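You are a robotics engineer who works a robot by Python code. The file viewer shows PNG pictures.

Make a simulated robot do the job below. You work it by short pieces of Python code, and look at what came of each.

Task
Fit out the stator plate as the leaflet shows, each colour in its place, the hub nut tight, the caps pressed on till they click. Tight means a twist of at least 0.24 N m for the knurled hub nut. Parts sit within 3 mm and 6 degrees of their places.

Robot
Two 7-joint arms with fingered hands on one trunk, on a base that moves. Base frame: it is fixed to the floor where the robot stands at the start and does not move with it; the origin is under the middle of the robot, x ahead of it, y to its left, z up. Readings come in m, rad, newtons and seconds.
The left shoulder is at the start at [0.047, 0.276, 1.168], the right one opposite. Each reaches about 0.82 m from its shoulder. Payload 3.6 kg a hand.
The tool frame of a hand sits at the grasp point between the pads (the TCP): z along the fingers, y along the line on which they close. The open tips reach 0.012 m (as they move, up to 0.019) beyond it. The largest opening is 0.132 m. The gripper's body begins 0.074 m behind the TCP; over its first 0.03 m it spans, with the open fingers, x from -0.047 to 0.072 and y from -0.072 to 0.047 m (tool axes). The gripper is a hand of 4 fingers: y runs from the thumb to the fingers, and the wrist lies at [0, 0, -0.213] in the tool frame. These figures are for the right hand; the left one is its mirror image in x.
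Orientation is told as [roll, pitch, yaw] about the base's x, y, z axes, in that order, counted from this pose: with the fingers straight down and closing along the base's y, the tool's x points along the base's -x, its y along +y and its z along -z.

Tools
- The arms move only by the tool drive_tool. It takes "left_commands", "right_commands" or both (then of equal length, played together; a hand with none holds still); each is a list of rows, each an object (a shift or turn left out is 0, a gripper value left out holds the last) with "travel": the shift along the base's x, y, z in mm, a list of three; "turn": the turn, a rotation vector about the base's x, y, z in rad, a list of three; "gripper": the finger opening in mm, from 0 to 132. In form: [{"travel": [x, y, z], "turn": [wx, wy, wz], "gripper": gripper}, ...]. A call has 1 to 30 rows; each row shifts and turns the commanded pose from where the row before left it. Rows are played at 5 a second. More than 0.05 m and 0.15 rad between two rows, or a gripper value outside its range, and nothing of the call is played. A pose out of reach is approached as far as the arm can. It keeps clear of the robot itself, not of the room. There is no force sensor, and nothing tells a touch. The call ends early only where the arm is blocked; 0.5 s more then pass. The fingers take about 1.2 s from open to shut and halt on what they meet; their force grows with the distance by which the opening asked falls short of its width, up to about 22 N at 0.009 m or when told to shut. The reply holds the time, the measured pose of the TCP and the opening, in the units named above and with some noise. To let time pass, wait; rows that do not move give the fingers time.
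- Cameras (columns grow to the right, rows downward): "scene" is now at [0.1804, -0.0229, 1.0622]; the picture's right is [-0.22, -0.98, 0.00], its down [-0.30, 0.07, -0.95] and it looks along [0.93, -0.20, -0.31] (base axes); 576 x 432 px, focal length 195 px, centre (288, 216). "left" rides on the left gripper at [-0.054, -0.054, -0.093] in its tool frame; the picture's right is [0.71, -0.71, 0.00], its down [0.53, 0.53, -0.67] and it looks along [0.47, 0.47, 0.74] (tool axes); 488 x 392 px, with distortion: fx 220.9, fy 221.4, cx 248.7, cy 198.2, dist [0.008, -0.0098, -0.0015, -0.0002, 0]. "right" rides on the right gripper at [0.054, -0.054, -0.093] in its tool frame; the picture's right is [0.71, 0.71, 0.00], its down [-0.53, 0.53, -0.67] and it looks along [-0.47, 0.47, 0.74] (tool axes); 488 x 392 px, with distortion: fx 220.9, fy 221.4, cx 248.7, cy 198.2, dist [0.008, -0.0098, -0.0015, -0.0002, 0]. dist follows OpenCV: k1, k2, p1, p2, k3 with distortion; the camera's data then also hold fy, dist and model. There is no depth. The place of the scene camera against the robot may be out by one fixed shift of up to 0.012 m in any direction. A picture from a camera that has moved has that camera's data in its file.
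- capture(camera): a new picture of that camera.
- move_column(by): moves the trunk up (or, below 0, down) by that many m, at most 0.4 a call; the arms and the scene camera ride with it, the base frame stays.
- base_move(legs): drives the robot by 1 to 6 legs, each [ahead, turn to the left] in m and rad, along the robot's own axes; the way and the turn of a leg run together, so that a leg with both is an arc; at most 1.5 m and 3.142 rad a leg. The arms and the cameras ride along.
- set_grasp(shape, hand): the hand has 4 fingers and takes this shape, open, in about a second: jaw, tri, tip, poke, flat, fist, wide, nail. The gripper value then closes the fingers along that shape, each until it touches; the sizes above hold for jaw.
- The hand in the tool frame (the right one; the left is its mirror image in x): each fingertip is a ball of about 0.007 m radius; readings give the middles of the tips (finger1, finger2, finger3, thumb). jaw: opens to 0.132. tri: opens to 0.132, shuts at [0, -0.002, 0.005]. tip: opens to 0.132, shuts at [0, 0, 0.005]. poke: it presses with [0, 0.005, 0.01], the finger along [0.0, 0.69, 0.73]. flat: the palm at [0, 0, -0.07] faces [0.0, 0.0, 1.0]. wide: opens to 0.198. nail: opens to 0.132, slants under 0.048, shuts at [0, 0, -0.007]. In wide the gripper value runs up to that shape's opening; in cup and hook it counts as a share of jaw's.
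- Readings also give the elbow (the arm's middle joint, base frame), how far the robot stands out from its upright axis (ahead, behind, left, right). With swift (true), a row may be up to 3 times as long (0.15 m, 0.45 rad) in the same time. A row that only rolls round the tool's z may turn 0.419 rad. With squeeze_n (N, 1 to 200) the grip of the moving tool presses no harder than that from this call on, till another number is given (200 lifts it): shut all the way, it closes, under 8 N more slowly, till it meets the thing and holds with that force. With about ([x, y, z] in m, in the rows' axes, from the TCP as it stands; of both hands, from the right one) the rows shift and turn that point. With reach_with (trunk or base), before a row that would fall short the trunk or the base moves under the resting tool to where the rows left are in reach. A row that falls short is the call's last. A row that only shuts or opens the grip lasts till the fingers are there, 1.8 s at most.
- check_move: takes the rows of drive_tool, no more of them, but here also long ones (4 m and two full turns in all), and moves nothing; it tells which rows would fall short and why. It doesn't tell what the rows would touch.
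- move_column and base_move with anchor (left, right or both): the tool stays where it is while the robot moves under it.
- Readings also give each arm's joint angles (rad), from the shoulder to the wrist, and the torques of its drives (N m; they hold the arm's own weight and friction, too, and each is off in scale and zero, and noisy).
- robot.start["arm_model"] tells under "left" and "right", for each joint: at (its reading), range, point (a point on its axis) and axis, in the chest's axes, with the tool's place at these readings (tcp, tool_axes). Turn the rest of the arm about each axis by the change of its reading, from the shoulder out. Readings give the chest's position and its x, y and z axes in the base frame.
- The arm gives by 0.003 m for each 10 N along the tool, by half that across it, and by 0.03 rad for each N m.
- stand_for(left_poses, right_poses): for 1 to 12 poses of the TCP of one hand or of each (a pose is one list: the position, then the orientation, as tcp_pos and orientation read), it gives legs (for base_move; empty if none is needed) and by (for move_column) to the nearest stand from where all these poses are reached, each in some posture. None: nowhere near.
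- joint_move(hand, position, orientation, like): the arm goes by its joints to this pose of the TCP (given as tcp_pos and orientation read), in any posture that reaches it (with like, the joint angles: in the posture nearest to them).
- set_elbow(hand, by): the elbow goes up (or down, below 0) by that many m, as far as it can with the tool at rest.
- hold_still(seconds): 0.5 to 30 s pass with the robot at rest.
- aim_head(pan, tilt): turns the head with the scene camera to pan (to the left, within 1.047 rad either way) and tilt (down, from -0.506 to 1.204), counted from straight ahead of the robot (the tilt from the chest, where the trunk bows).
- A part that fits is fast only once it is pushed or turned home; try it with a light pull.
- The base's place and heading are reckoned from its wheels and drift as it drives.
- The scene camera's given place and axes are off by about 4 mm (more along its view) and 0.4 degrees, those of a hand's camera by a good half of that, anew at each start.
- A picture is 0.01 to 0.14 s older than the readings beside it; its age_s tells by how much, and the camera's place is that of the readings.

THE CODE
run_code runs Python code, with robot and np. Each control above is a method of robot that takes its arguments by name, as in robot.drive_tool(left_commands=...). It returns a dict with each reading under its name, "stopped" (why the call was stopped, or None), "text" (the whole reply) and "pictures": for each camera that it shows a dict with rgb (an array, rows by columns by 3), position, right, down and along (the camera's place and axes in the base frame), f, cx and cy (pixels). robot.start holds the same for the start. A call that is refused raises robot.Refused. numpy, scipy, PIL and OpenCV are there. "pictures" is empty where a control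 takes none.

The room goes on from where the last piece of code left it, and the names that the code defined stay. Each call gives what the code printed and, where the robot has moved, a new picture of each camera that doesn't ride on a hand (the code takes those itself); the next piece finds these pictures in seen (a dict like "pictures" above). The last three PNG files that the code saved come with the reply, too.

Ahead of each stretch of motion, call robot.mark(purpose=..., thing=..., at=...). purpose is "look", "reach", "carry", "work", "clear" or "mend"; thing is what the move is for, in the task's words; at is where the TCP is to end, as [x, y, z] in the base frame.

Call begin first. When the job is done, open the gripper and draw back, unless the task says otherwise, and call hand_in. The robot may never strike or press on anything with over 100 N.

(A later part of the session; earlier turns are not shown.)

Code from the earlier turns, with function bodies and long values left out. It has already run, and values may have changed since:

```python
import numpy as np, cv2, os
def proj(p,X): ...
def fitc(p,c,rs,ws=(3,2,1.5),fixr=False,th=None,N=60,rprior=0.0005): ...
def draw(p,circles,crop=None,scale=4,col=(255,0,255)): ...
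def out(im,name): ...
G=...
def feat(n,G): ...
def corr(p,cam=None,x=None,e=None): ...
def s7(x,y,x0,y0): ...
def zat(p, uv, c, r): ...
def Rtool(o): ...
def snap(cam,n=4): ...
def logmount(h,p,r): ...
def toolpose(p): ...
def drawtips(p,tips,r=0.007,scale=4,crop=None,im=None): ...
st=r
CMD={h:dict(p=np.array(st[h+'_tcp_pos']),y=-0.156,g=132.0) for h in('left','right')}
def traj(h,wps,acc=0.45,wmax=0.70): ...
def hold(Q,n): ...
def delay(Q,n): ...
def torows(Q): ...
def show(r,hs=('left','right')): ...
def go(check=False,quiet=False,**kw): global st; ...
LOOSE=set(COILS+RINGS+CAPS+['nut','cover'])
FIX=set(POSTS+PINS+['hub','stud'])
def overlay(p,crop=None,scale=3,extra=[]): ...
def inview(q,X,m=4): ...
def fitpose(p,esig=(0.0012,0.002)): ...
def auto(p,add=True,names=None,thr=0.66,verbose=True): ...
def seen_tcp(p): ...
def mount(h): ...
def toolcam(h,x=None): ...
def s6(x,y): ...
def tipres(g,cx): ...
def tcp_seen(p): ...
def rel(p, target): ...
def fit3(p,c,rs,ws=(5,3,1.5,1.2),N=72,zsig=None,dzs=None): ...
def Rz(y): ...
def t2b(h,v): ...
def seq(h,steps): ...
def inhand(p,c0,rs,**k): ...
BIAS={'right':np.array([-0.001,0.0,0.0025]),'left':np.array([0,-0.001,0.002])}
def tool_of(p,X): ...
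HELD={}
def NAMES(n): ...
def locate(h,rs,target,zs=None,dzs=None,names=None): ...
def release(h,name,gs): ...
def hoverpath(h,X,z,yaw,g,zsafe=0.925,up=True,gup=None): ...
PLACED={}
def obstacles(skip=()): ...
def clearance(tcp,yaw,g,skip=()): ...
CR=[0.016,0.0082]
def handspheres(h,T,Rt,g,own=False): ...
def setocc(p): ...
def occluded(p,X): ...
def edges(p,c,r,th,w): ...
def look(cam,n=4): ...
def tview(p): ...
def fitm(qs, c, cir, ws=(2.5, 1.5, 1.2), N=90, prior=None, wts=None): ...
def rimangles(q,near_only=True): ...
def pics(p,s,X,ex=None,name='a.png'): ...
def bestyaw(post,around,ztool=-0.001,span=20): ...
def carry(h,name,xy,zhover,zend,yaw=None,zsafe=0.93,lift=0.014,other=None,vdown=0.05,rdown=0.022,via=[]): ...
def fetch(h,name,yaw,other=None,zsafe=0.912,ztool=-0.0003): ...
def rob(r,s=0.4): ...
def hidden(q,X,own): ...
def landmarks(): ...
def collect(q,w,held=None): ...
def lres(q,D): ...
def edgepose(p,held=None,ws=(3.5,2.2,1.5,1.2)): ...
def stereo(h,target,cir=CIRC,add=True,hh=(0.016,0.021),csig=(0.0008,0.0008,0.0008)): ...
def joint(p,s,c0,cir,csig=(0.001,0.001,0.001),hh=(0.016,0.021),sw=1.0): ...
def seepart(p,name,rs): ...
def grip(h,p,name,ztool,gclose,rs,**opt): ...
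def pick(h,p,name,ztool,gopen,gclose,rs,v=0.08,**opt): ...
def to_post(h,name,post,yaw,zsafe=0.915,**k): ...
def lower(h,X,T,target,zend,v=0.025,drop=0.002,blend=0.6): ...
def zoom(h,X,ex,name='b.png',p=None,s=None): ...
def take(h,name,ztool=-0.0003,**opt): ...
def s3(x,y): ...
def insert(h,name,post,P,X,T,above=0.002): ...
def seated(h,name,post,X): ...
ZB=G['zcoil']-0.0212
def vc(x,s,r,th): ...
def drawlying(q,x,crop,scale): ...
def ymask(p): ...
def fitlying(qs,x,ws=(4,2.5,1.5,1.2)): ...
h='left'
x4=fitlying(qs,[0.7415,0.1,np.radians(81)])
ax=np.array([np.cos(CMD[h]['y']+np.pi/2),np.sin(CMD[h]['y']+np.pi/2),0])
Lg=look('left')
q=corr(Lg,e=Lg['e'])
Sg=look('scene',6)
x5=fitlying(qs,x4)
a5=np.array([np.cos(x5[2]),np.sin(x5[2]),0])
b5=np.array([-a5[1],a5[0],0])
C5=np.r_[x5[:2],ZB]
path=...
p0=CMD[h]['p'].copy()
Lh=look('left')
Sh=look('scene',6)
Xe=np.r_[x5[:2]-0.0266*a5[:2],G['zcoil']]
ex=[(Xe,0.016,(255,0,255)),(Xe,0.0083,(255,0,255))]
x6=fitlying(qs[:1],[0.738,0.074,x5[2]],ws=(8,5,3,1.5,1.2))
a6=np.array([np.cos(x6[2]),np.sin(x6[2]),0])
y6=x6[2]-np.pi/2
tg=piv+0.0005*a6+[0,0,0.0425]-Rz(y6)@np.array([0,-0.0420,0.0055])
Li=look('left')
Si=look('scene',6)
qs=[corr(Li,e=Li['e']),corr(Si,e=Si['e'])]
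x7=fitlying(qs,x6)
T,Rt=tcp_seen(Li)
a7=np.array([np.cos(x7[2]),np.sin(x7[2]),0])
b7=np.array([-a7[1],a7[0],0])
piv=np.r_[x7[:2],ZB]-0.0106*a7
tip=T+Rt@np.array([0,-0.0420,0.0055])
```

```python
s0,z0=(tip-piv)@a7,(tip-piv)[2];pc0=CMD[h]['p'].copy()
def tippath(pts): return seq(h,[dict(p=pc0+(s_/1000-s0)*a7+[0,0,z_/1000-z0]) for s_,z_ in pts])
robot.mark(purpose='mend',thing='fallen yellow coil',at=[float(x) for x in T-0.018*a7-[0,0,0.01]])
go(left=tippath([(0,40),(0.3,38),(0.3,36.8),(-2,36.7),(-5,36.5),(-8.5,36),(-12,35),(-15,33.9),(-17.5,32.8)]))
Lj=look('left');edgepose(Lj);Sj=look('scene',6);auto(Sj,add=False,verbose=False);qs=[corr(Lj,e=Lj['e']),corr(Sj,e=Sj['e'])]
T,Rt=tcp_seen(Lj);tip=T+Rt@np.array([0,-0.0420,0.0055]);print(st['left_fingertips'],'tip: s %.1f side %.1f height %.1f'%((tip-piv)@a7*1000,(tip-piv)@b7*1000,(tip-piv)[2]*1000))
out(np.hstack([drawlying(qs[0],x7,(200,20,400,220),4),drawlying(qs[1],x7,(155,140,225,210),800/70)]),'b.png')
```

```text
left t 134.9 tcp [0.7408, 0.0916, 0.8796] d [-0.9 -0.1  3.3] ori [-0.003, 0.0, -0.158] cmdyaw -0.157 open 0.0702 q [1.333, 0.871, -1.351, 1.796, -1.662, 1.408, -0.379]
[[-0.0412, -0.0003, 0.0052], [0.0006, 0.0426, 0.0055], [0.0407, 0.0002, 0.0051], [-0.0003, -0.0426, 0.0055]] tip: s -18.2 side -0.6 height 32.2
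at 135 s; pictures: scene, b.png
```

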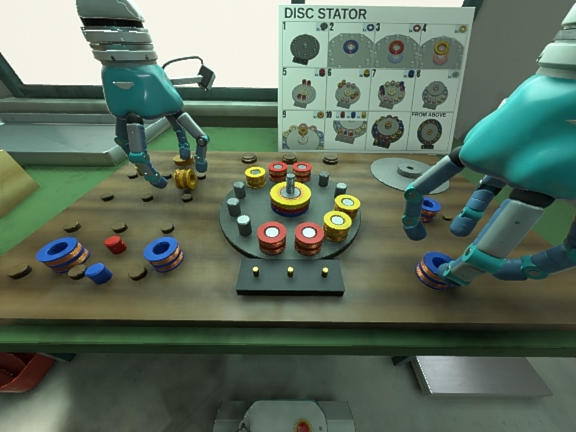

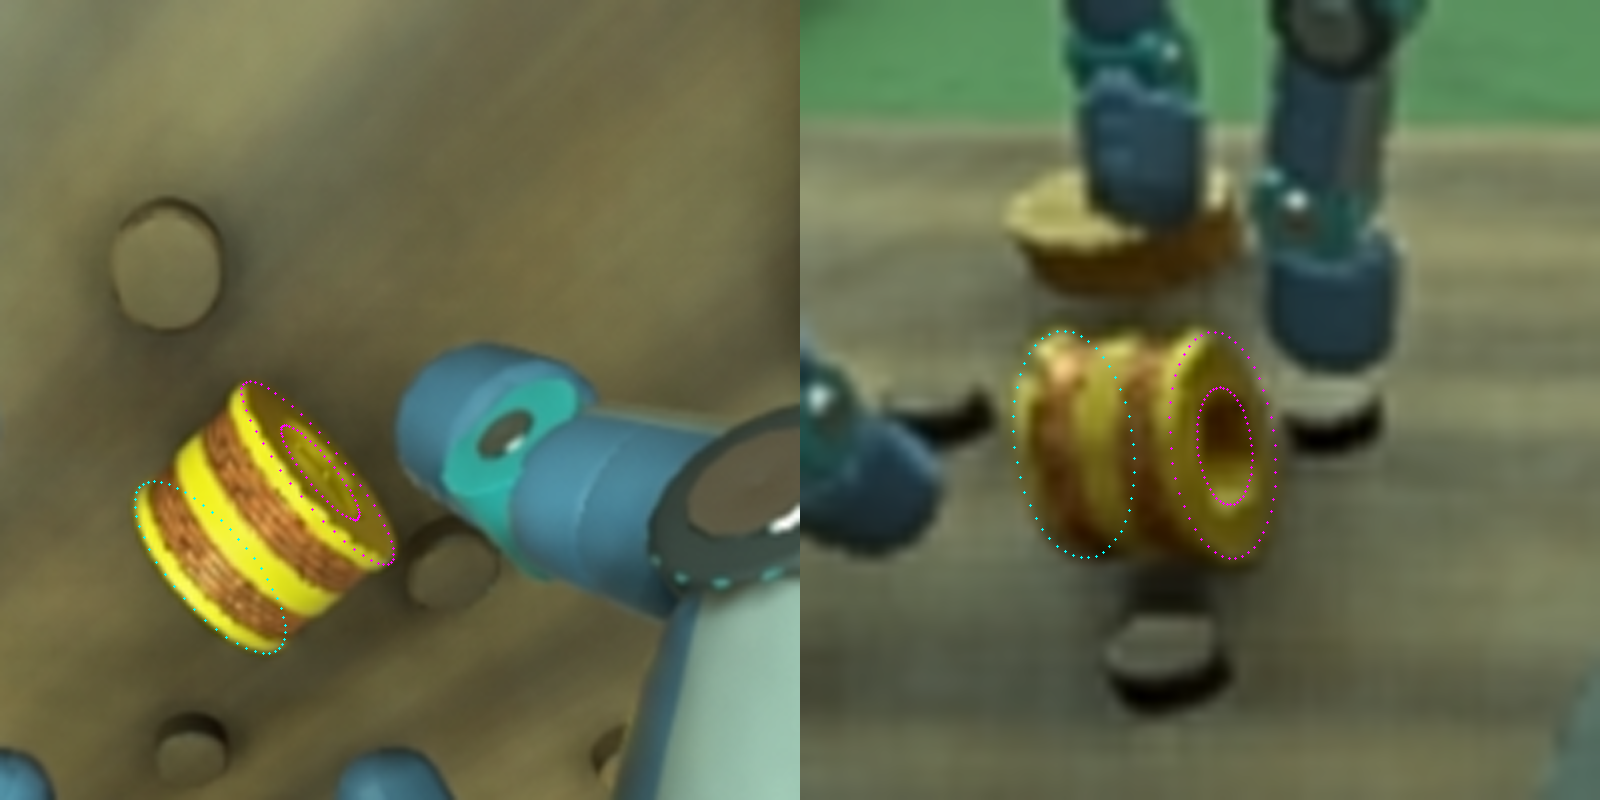

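```python
tau0=np.array(st['left_joint torques'])
robot.mark(purpose='mend',thing='fallen yellow coil',at=[float(x) for x in T+0.019*a7])
go(left=tippath([(-15,37),(-9,41),(-2,41.5),(1.2,39.5),(1.5,36.5),(1.5,34.0),(1.5,34.0)]))
Lj=look('left');edgepose(Lj);Sj=look('scene',6);auto(Sj,add=False,verbose=False);qs=[corr(Lj,e=Lj['e']),corr(Sj,e=Sj['e'])]
T,Rt=tcp_seen(Lj);tip=T+Rt@np.array([0,-0.0420,0.0055]);print(st['left_fingertips'],'tip: s %.1f side %.1f height %.1f'%((tip-piv)@a7*1000,(tip-piv)@b7*1000,(tip-piv)[2]*1000),tau0,st['left_joint torques'])
out(np.hstack([drawlying(qs[0],x7,(200,20,400,220),4),drawlying(qs[1],x7,(155,140,225,210),800/70)]),'b.png')
```

```text
left t 136.4 tcp [0.7438, 0.1094, 0.8803] d [-0.6 -1.1  2.8] ori [-0.004, 0.0, -0.158] cmdyaw -0.157 open 0.0702 q [1.318, 0.927, -1.346, 1.822, -1.658, 1.403, -0.41]
[[-0.0412, -0.0003, 0.0052], [0.0006, 0.0426, 0.0055], [0.0407, 0.0002, 0.0051], [-0.0003, -0.0426, 0.0055]] tip: s 1.6 side 0.5 height 33.9 [12.81  4.79  5.08 -0.55 -0.04  0.12  0.16] [11.97, 4.77, 5.02, -0.64, 0.01, 0.08, 0.17]
at 136 s; pictures: scene, b.png
```

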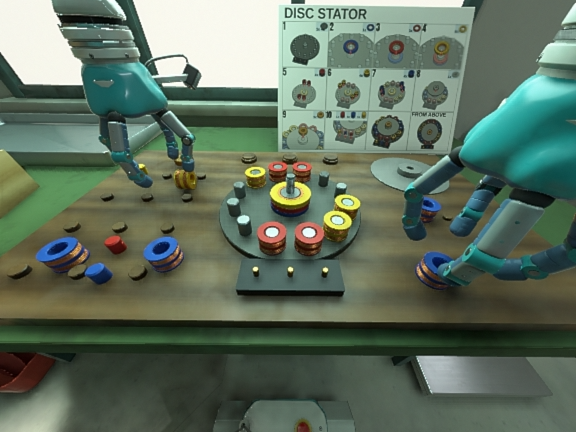

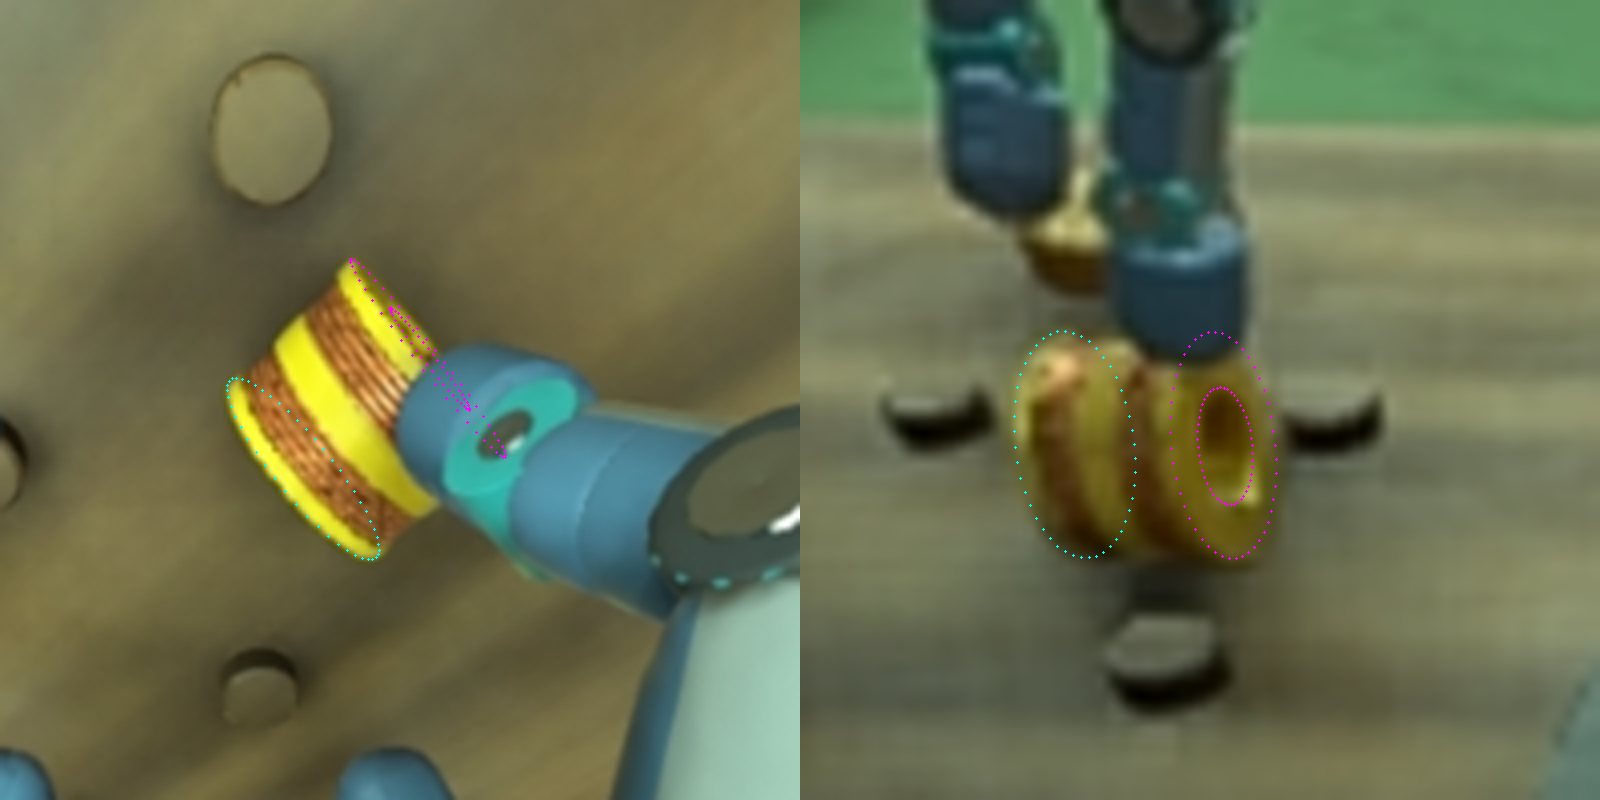

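```python
ZB0=ZB
for dz in (0,-0.0008,-0.0016,-0.0024):
    ZB=ZB0+dz;print(dz,[np.round(fitlying([q],x7,ws=(2,1.2))*[1000,1000,57.3],1) for q in (corr(Lh,e=Lh['e']),corr(Li,e=Li['e']),corr(Si,e=Si['e']))])
ZB=ZB0
def ballpts(q,c,r):
    d=c-q['position'];d/=np.linalg.norm(d);a=np.cross(d,[0,0,1.]);a/=np.linalg.norm(a);b=np.cross(d,a);th=np.linspace(0,2*np.pi,40,endpoint=False)
    return proj(q,c+r*(np.outer(np.cos(th),a)+np.outer(np.sin(th),b)))
ims=[]
for Lx,Sx in((Li,Si),(Lj,Sj)):
    T_,Rt_=tcp_seen(Lx);q=corr(Sx,e=Sx['e']);crop=(125,140,205,200);im=draw(q,[],crop,10)
    for t in ([0,-0.042,0.0055],[0.0415,0,0.0055],[-0.0415,0,0.0055]):
        for u in ballpts(q,T_+Rt_@np.array(t),0.007): cv2.circle(im,(int(round((u[0]-crop[0]+.5)*10-.5)),int(round((u[1]-crop[1]+.5)*10-.5))),1,(255,0,255),-1)
    ims.append(im)
out(np.hstack(ims),'a.png')
```

```text
0 [array([738.2,  76.7,  81.4]), array([738.7,  77.5,  81.6]), array([737.4,  77.1,  82.2])]
-0.0008 [array([738. ,  77.1,  81.6]), array([738.5,  77.7,  81.1]), array([738.5,  77.5,  81.9])]
-0.0016 [array([738. ,  77.4,  81.8]), array([738.2,  78. ,  80.7]), array([739.8,  77.9,  81.6])]
-0.0024 [array([737.8,  77.7,  82.2]), array([737.9,  78.2,  80.2]), array([740.6,  78.1,  81.7])]
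at 136 s; pictures: a.png
```

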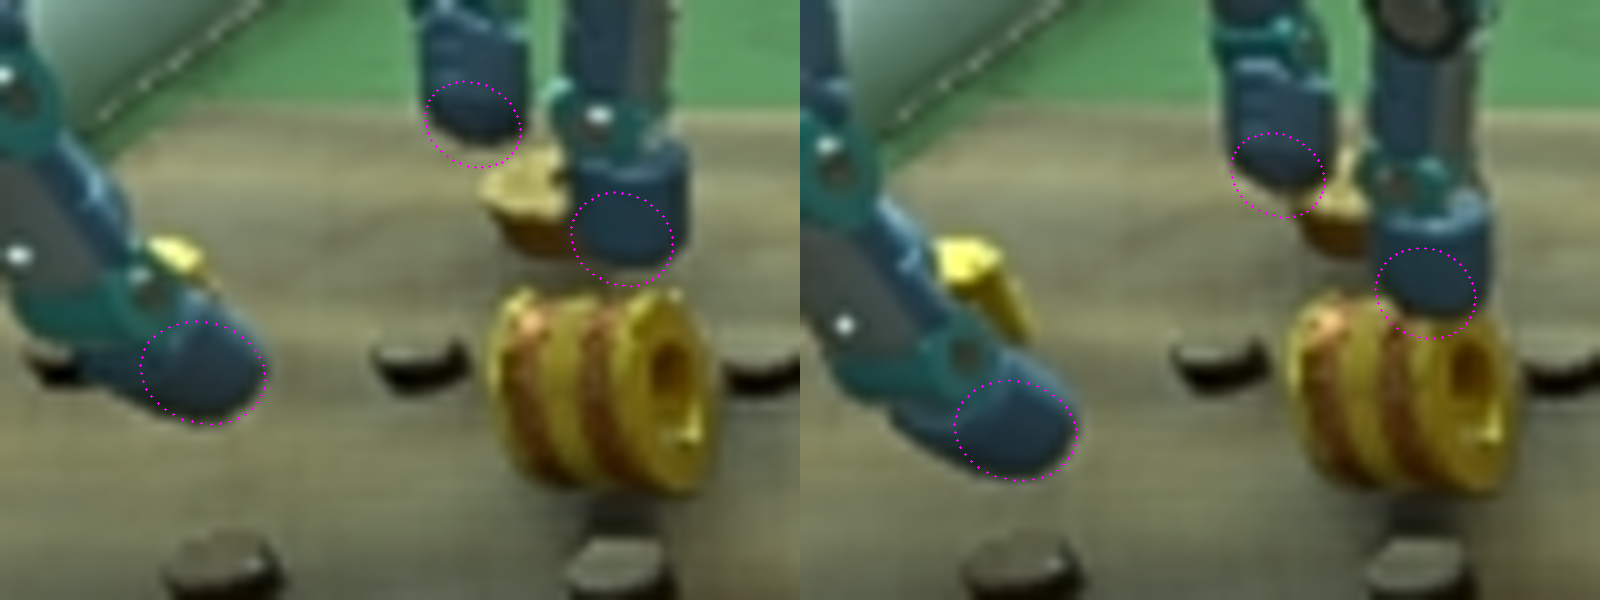

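```python
robot.mark(purpose='mend',thing='fallen yellow coil',at=[float(x) for x in T-0.01*a7])
go(left=tippath([(1.3,31.9),(-1.5,31.8),(-4.5,31.7),(-7.5,31.3)]))
def tiplook():
    global Lj,Sj,T,tip
    Lj=look('left');edgepose(Lj);Sj=look('scene',6);auto(Sj,add=False,verbose=False);qs=[corr(Lj,e=Lj['e']),corr(Sj,e=Sj['e'])]
    T,Rt=tcp_seen(Lj);tip=T+Rt@np.array([0,-0.0420,0.0055]);print(st['left_fingertips'],'tip: s %.1f side %.1f height %.1f'%((tip-piv)@a7*1000,(tip-piv)@b7*1000,(tip-piv)[2]*1000),st['left_joint torques'])
    out(np.hstack([drawlying(qs[0],x7,(200,20,400,220),4),drawlying(qs[1],x7,(155,140,225,210),800/70)]),'b.png')
tiplook()
```

```text
left t 137.6 tcp [0.7424, 0.0985, 0.8785] d [-0.7 -3.1  3.7] ori [-0.007, -0.001, -0.161] cmdyaw -0.157 open 0.0707 q [1.321, 0.899, -1.346, 1.812, -1.663, 1.401, -0.394]
[[-0.0412, -0.0003, 0.0052], [0.0006, 0.0426, 0.0055], [0.0407, 0.0002, 0.0051], [0.0001, -0.0431, 0.0064]] tip: s -9.1 side -0.0 height 32.0 [11.29, 4.44, 3.92, -0.72, -0.1, 0.32, 0.15]
at 138 s; pictures: scene, b.png
```

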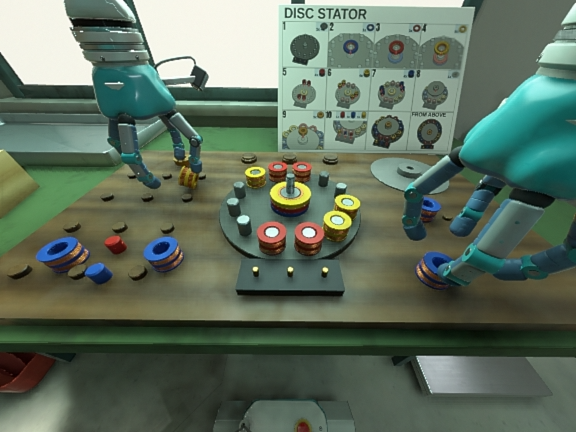

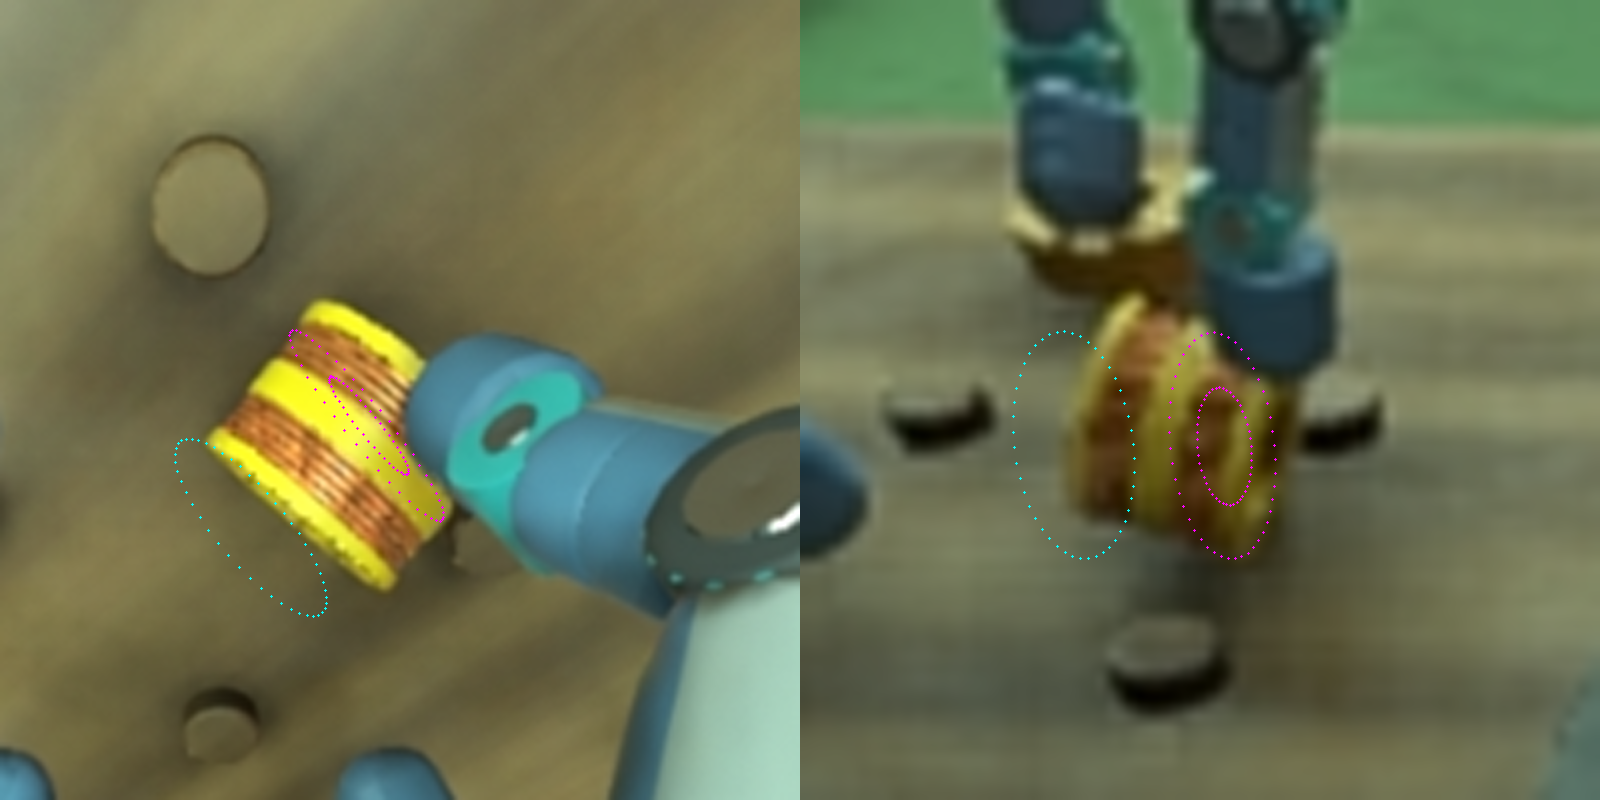

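```python
import inspect
print(CMD, piv, a7)
tiplook()
```

```text
{'left': {'p': array([0.7431, 0.1016, 0.8748]), 'y': -0.1570475740343955, 'g': 70.0}, 'right': {'p': array([ 0.5261, -0.2162,  0.8876]), 'y': 0.7330382858376184, 'g': 50.0}} [0.737  0.067  0.8408] [0.1438 0.9896 0.    ]
[[-0.0412, -0.0003, 0.0052], [0.0006, 0.0426, 0.0055], [0.0407, 0.0002, 0.0051], [0.0001, -0.0431, 0.0064]] tip: s -9.1 side -0.0 height 32.0 [11.29, 4.44, 3.92, -0.72, -0.1, 0.32, 0.15]
at 138 s; pictures: b.png
```

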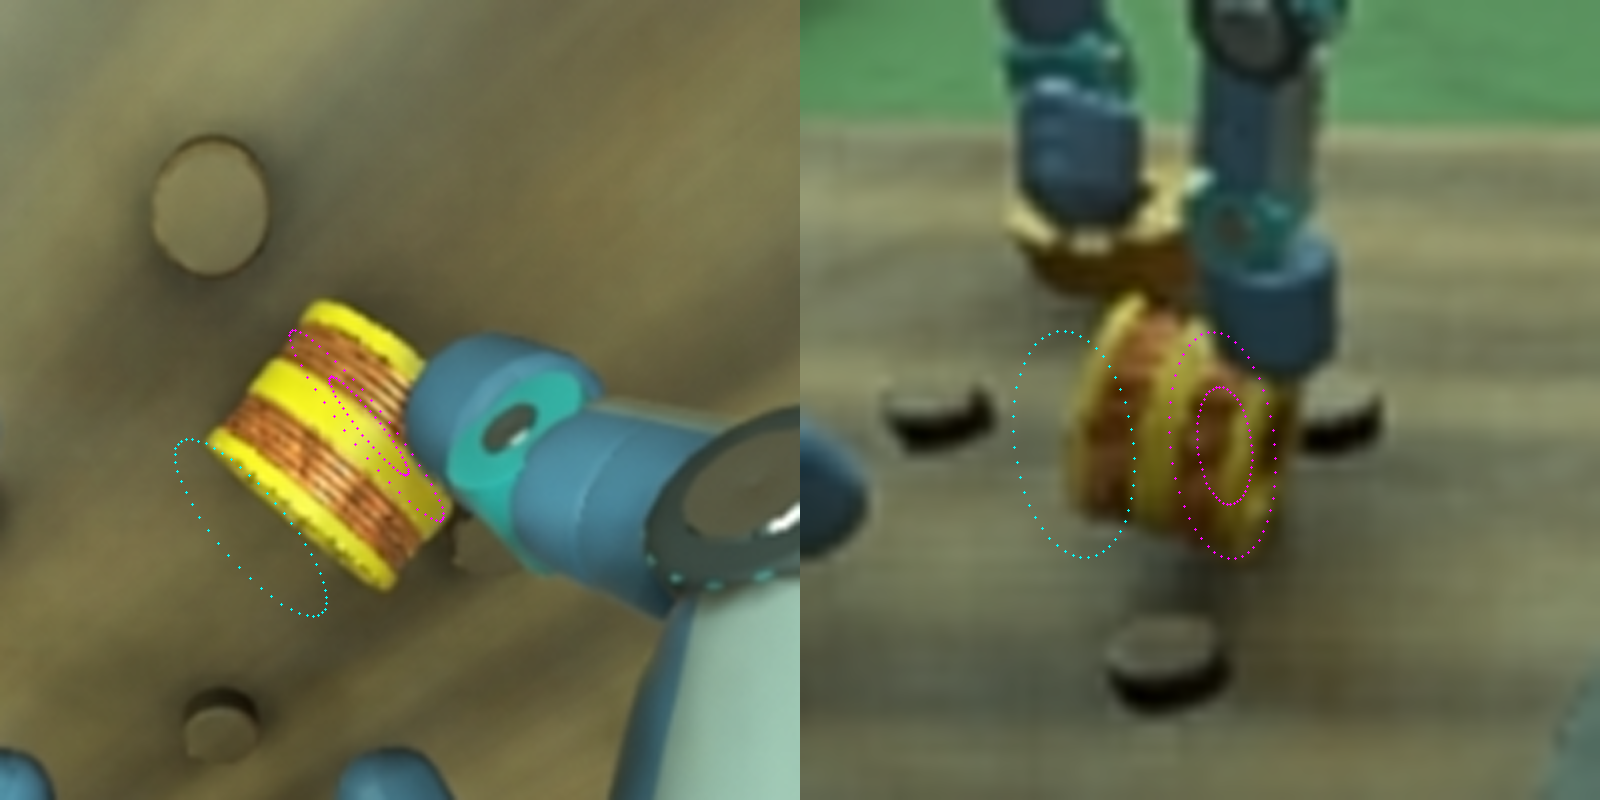

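```python
h='left'
Q=tippath([(-10.5,30.6),(-13.5,29.7),(-16,28.6),(-18.5,27.3),(-22,25.7)])
robot.mark(purpose='mend',thing='yellow coil',at=Q[-1,:3].round(4).tolist())
go(left=Q)
tiplook()
```

```text
left t 139.1 tcp [0.7399, 0.0861, 0.8724] d [-1.1 -1.2  3.2] ori [-0.002, 0.001, -0.159] cmdyaw -0.157 open 0.0694 q [1.325, 0.853, -1.354, 1.787, -1.676, 1.403, -0.372]
[[-0.0412, -0.0003, 0.0052], [0.0006, 0.0426, 0.0055], [0.0407, 0.0002, 0.0051], [-0.0003, -0.0405, 0.0049]] tip: s -22.8 side -0.3 height 26.1 [12.75, 4.53, 5.15, -0.48, -0.01, 0.16, 0.11]
at 140 s; pictures: scene, b.png
```

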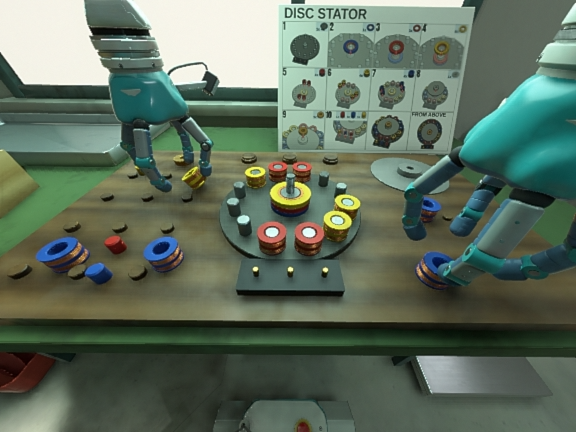

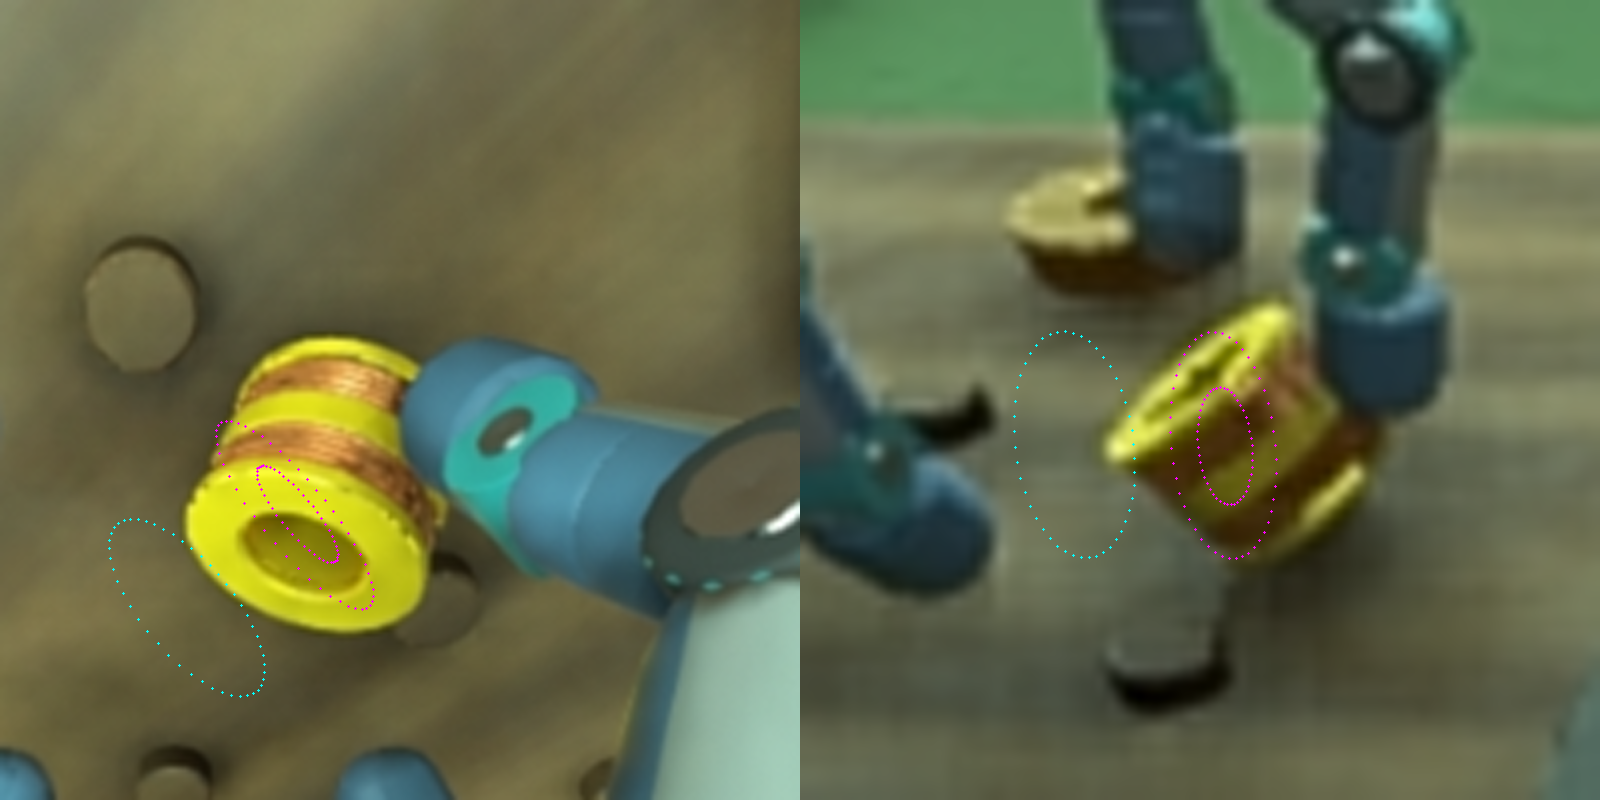

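```python
Q=tippath([(-26,24.5),(-30,23.5),(-34,23.5),(-38,24.5),(-42,27)])
robot.mark(purpose='mend',thing='yellow coil',at=Q[-1,:3].round(4).tolist())
go(left=Q)
tiplook()
```

```text
left t 141.1 tcp [0.7382, 0.0664, 0.8729] d [ 0.  -1.1  2.4] ori [-0.004, 0.001, -0.16] cmdyaw -0.157 open 0.0704 q [1.339, 0.799, -1.356, 1.763, -1.679, 1.414, -0.34]
[[-0.0412, -0.0003, 0.0052], [0.0006, 0.0426, 0.0055], [0.0407, 0.0002, 0.0051], [0.0003, -0.0422, 0.0053]] tip: s -42.4 side -0.3 height 26.5 [12.19, 5.0, 5.04, -0.22, -0.05, 0.06, 0.11]
at 141 s; pictures: scene, b.png
```

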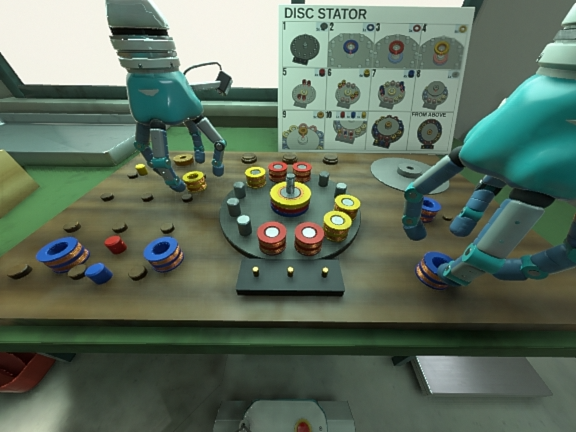

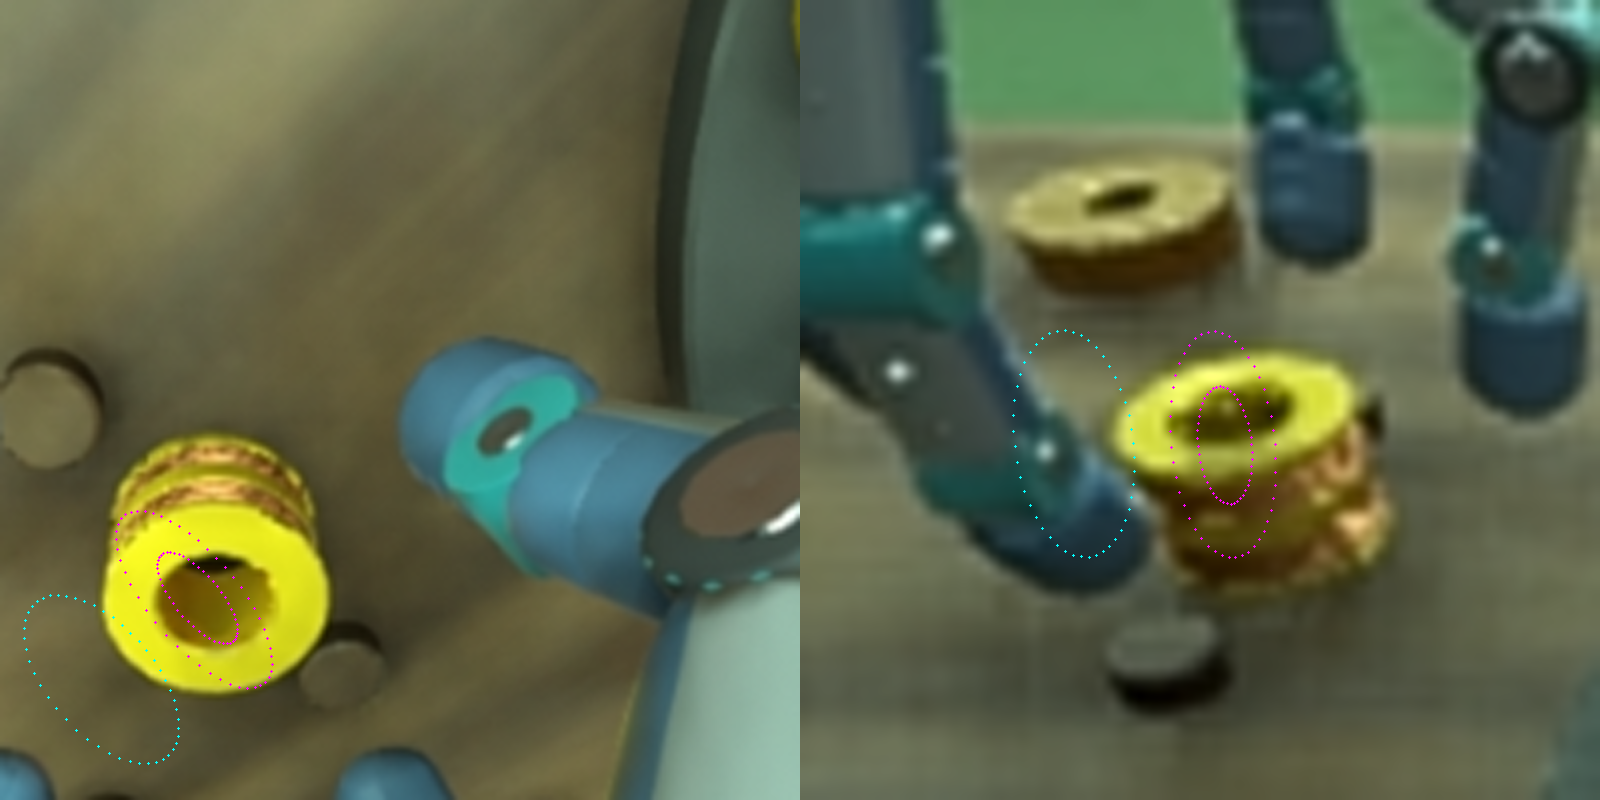

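```python
q=corr(Lj,e=Lj['e'])
best=None
for dx in (-0.004,0,0.004):
    for dy in (-0.004,0,0.004,0.008):
        r=fitc(q,np.array([0.735+dx,0.058+dy,G['zcoil']]),CR,ws=(6,4,2.5,1.5,1.2),rprior=0.0003)
        if best is None or r[2]>best[2]: best=r
print(best, G['zcoil'])
W=best[0]
out(np.hstack([draw(q,[(W,0.016),(W,0.0082)],(200,100,320,220),6),draw(corr(Sj,e=Sj['e']),[(W,0.016),(W,0.0082)],(165,150,225,210),12)]),'b.png')
```

```text
(array([0.7366, 0.0636, 0.862 ]), array([0.0163, 0.0082]), np.float64(0.7416666666666667)) 0.8620301812951138
at 141 s; pictures: b.png
```

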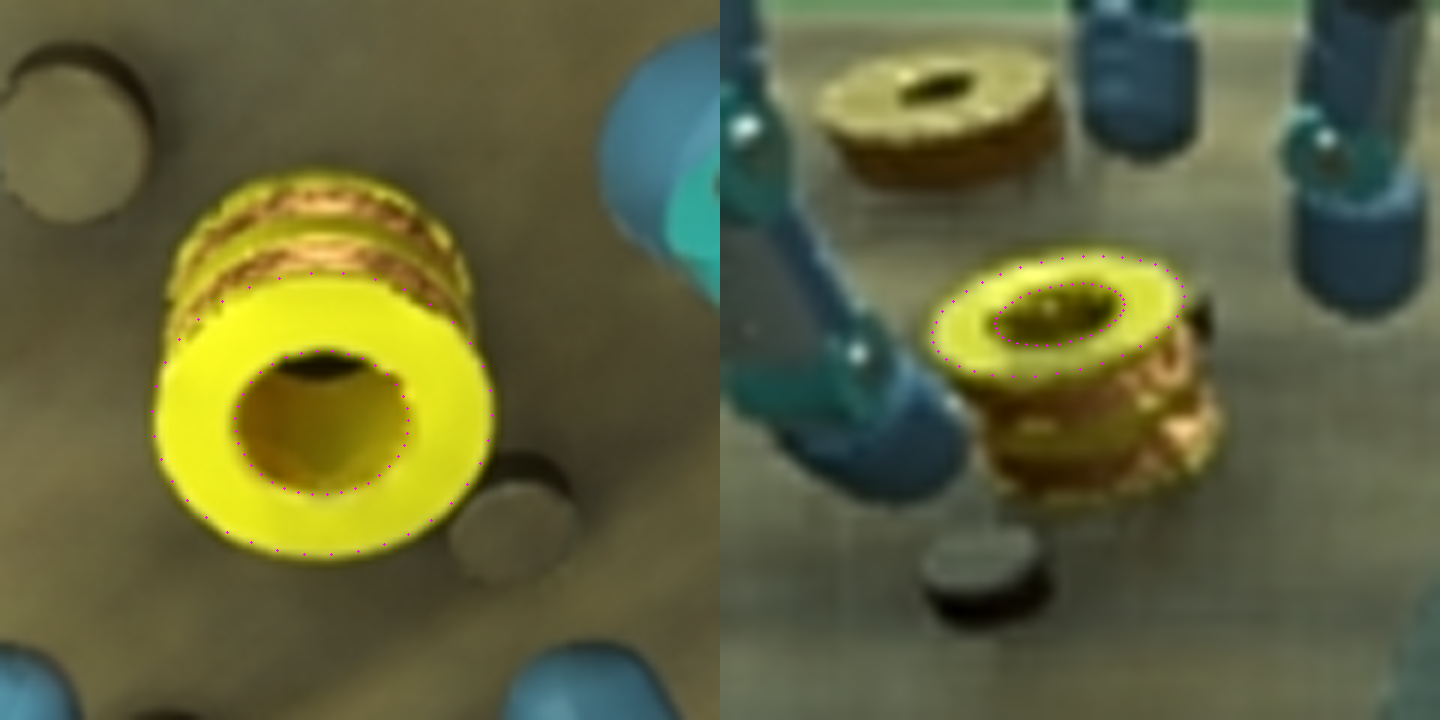

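```python
G['yel1x'],G['yel1y']=W[0],W[1];LOOSE.add('yel1')
print(feat('yel1',G))
take('left','yel1',ztool=-0.0003)
```

```text
[0.7366 0.0636 0.862 ]
yel1 hover: moved [ 0.1 -0.1  0. ] fit [ 0.7 -3.  10.7] score 0.73 bias [-0.3 -1.   2.2]
left t 142.0 tcp [0.7362, 0.0617, 0.8635] d [-0.9 -3.3  4.1] ori [-0.002, 0.001, -0.16] cmdyaw -0.157 open 0.0471 q [1.325, 0.78, -1.367, 1.751, -1.698, 1.4, -0.337]
yel1 before closing: moved [ 1. -1.  0.] fit [-0.6 -0.6 -0.2] free [-0.8 -0.8 -0.5] score 0.74
left t 143.4 tcp [0.7362, 0.0617, 0.8633] d [-0.9 -3.3  3.9] ori [-0.004, 0.001, -0.16] cmdyaw -0.157 open 0.0357 q [1.325, 0.78, -1.367, 1.751, -1.698, 1.4, -0.337]
in hand [-0.89 -1.62 -0.33] [16.0088  8.3067] score 0.67 [[-0.02, 0.0002, 0.0028], [-0.0007, 0.0178, 0.003], [0.0188, 0.0003, 0.0025], [-0.0001, -0.0212, 0.003]]
at 143 s; pictures: scene, c.png
```

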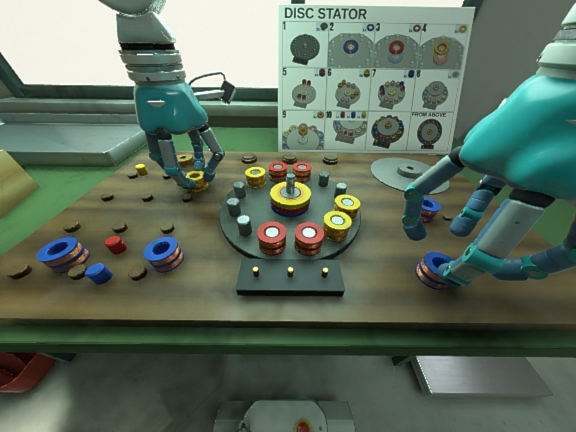

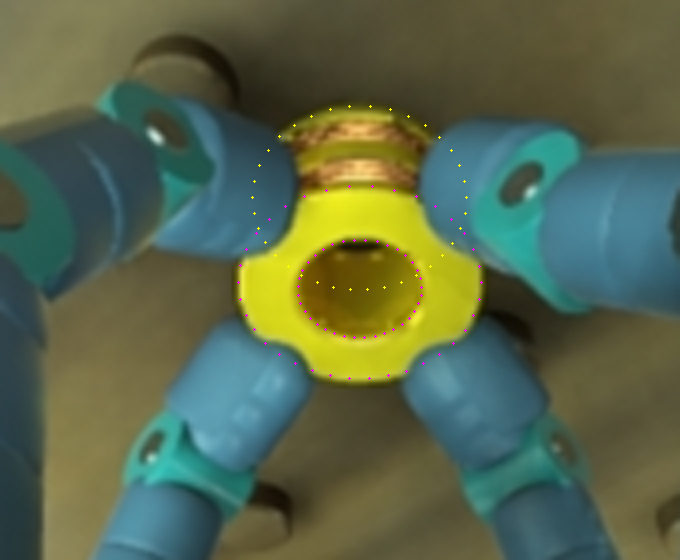

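```python
def bestyaw(post,around,ztool=-0.001,span=20,g=38,margin=0.0005):
    P=feat(post,G)
    for above in np.arange(0.002,0.0141,0.001):
        ys=around+np.radians(np.arange(-span,span+.1,1.0));cl=[min(clearance(P+[0,0,above+ztool],y,gg,[post])[0] for gg in (32,38,g)) for y in ys];k=int(np.argmax(cl))
        if cl[k]>margin: break
    print(post,'g',g,'yaw %.1f deg'%np.degrees(ys[k]),'above %.3f'%above,'clear %.1f'%(cl[k]*1000),clearance(P+[0,0,above+ztool],ys[k],g,[post])[1]);return float(ys[k]),float(above)
for g in (38,42,45): bestyaw('post2',np.radians(18),g=g)
print(PLACED,FIX,LOOSE)
```

```text
post2 g 38 yaw 12.0 deg above 0.005 clear 0.9 post3
post2 g 42 yaw 13.0 deg above 0.005 clear 0.6 post1
post2 g 45 yaw 13.0 deg above 0.005 clear 0.5 post1
{'post6': 'red4', 'post11': 'red2', 'post0': 'red1', 'post5': 'red3', 'post7': 'yel3', 'post8': 'yel4', 'post1': 'yel2'} {'post8', 'hub', 'post5', 'post4', 'post3', 'post10', 'post0', 'post6', 'post11', 'pinR', 'pinL', 'stud', 'pinM', 'post9', 'post7', 'post2', 'post1'} {'cover', 'blu2', 'blu1', 'nut', 'capR', 'capB', 'blu4', 'blu3', 'capY'}
at 143 s; pictures: none, as the robot has not moved
```

```python
def insert(h,name,post,P,X,T,above=0.002):
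    zp=G['zpost'];c0=HELD[h].copy();blend=0.6;op=st[h+'_opening']
    assert np.linalg.norm((X-P)[:2])<0.004 and X[2]-zp>0.0215
    if np.linalg.norm((BIAS[h]-(T-CMD[h]['p']))[:2])>0.0013 and X[2]-zp>0.0235:
        lower(h,X,T,P,T[2]-(X[2]-zp-0.0222),drop=0.001,blend=0.4)
        p,s,c,X,T=stereo(h,P);blend=0.4
    lower(h,X,T,P,T[2]-(X[2]-zp-0.016),drop=0.0006,blend=blend)
    p,s,c,X,T=stereo(h,P,add=False);pics(p,s,X,name='b.png')
    assert np.linalg.norm(c-c0)<0.0012 and X[2]-zp<0.0185 and np.linalg.norm((X-P)[:2])<0.0014,'check'
    d=P-X
    go(**{h:[dict(p=CMD[h]['p']+[0.7*d[0],0.7*d[1],-(X[2]-zp-above)],v=0.035)]})
    p,s,c,X,T=stereo(h,P,add=False);pics(p,s,X,name='b.png')
    assert np.linalg.norm(c-c0)<0.002 and X[2]-zp<above+0.0025,'check2'
    HELD[h]=c
    release(h,name,[36,45] if op>0.0335 else [35,41])
    return seated(h,name,post,X)
P,X,T=to_post('left','yel1','post2',np.radians(13))
```

```text
left t 145.3 tcp [0.6851, -0.0113, 0.897] d [-1.8 -1.2  3. ] ori [0.001, 0.004, 0.219] cmdyaw 0.227 open 0.0357 q [1.44, 0.607, -1.36, 1.787, -1.651, 1.463, 0.271]
err [ 0.15 -1.4  25.2 ] sd [0.14 0.12 0.21] | in hand [-1.04 -1.83 -0.78] was [-0.89 -1.62 -0.33] bias [-0.9 -1.5  1.8] e [ 0.2  1.  -0.2  0.8 -1.7  0.3] (10, 272, 0.17) [('h', 16.06, 45, 0.32), ('h', 8.29, 60, 0.29), ('h', 16.0, 15, 0.16), ('s', 16.1, 14, 0.17), ('s', 16.0, 18, 0.42)]
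at 145 s; pictures: scene, a.png
```

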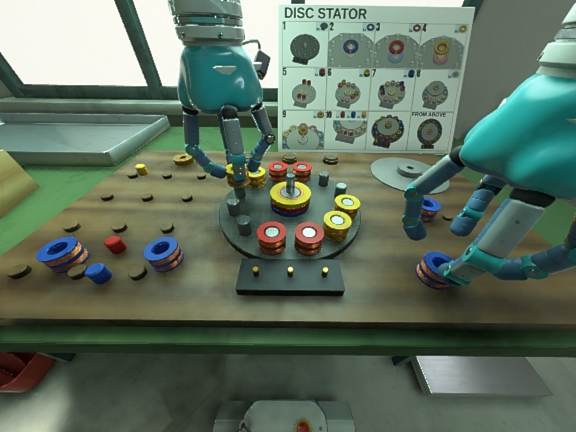

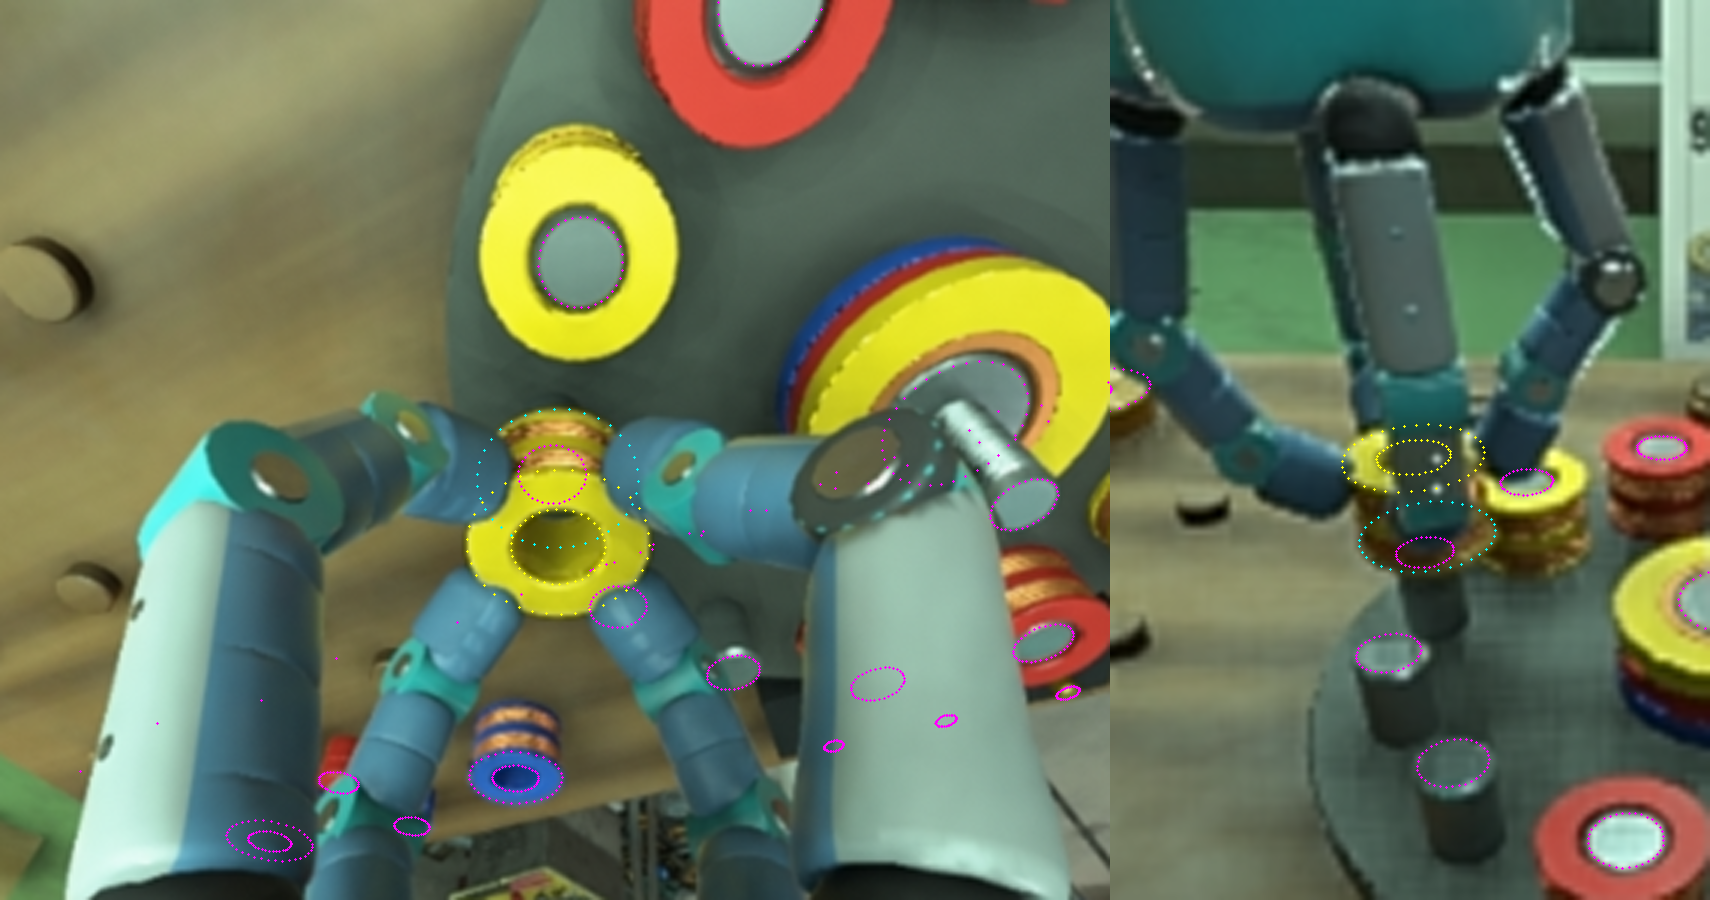

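```python
print(insert('left','yel1','post2',P,X,T,above=0.005))
```

```text
left t 146.6 tcp [0.6866, -0.0111, 0.8875] d [-0.1 -1.7  3.2] ori [0.0, 0.004, 0.227] cmdyaw 0.227 open 0.0357 q [1.426, 0.606, -1.37, 1.785, -1.667, 1.45, 0.276]
err [-0.01 -0.16 16.31] sd [0.13 0.11 0.19] | in hand [-1.   -1.82 -0.72] was [-1.04 -1.83 -0.78] bias [-0.9 -1.   2.6] e [-0.6  0.1 -0.4  0.3 -0.9 -0.3] (12, 302, 0.13) [('h', 16.08, 47, 0.31), ('h', 8.29, 60, 0.26), ('h', 16.0, 15, 0.19), ('s', 16.1, 12, 0.09), ('s', 16.0, 16, 0.1)]
left t 147.4 tcp [0.6864, -0.0097, 0.8765] d [-0.3 -0.4  3.5] ori [0.0, 0.004, 0.229] cmdyaw 0.227 open 0.0357 q [1.408, 0.597, -1.382, 1.775, -1.686, 1.436, 0.272]
err [ 0.56 -0.13  5.73] sd [0.14 0.11 0.21] | in hand [-1.04 -1.87 -0.81] was [-1.04 -1.83 -0.78] bias [-0.4 -1.   3.2] e [-0.4  0.7 -0.4 -0.8 -0.6  0.5] (11, 315, 0.19) [('h', 16.07, 44, 0.37), ('h', 8.28, 60, 0.32), ('h', 16.0, 15, 0.23), ('s', 16.1, 13, 0.1), ('s', 16.0, 13, 0.19)]
opening 0.0455 seat score 0.68 off [0.3 0.1 0. ] still held score 0.20 [ 0.1 -0.2  0. ]
False
at 149 s; pictures: scene, b.png
```

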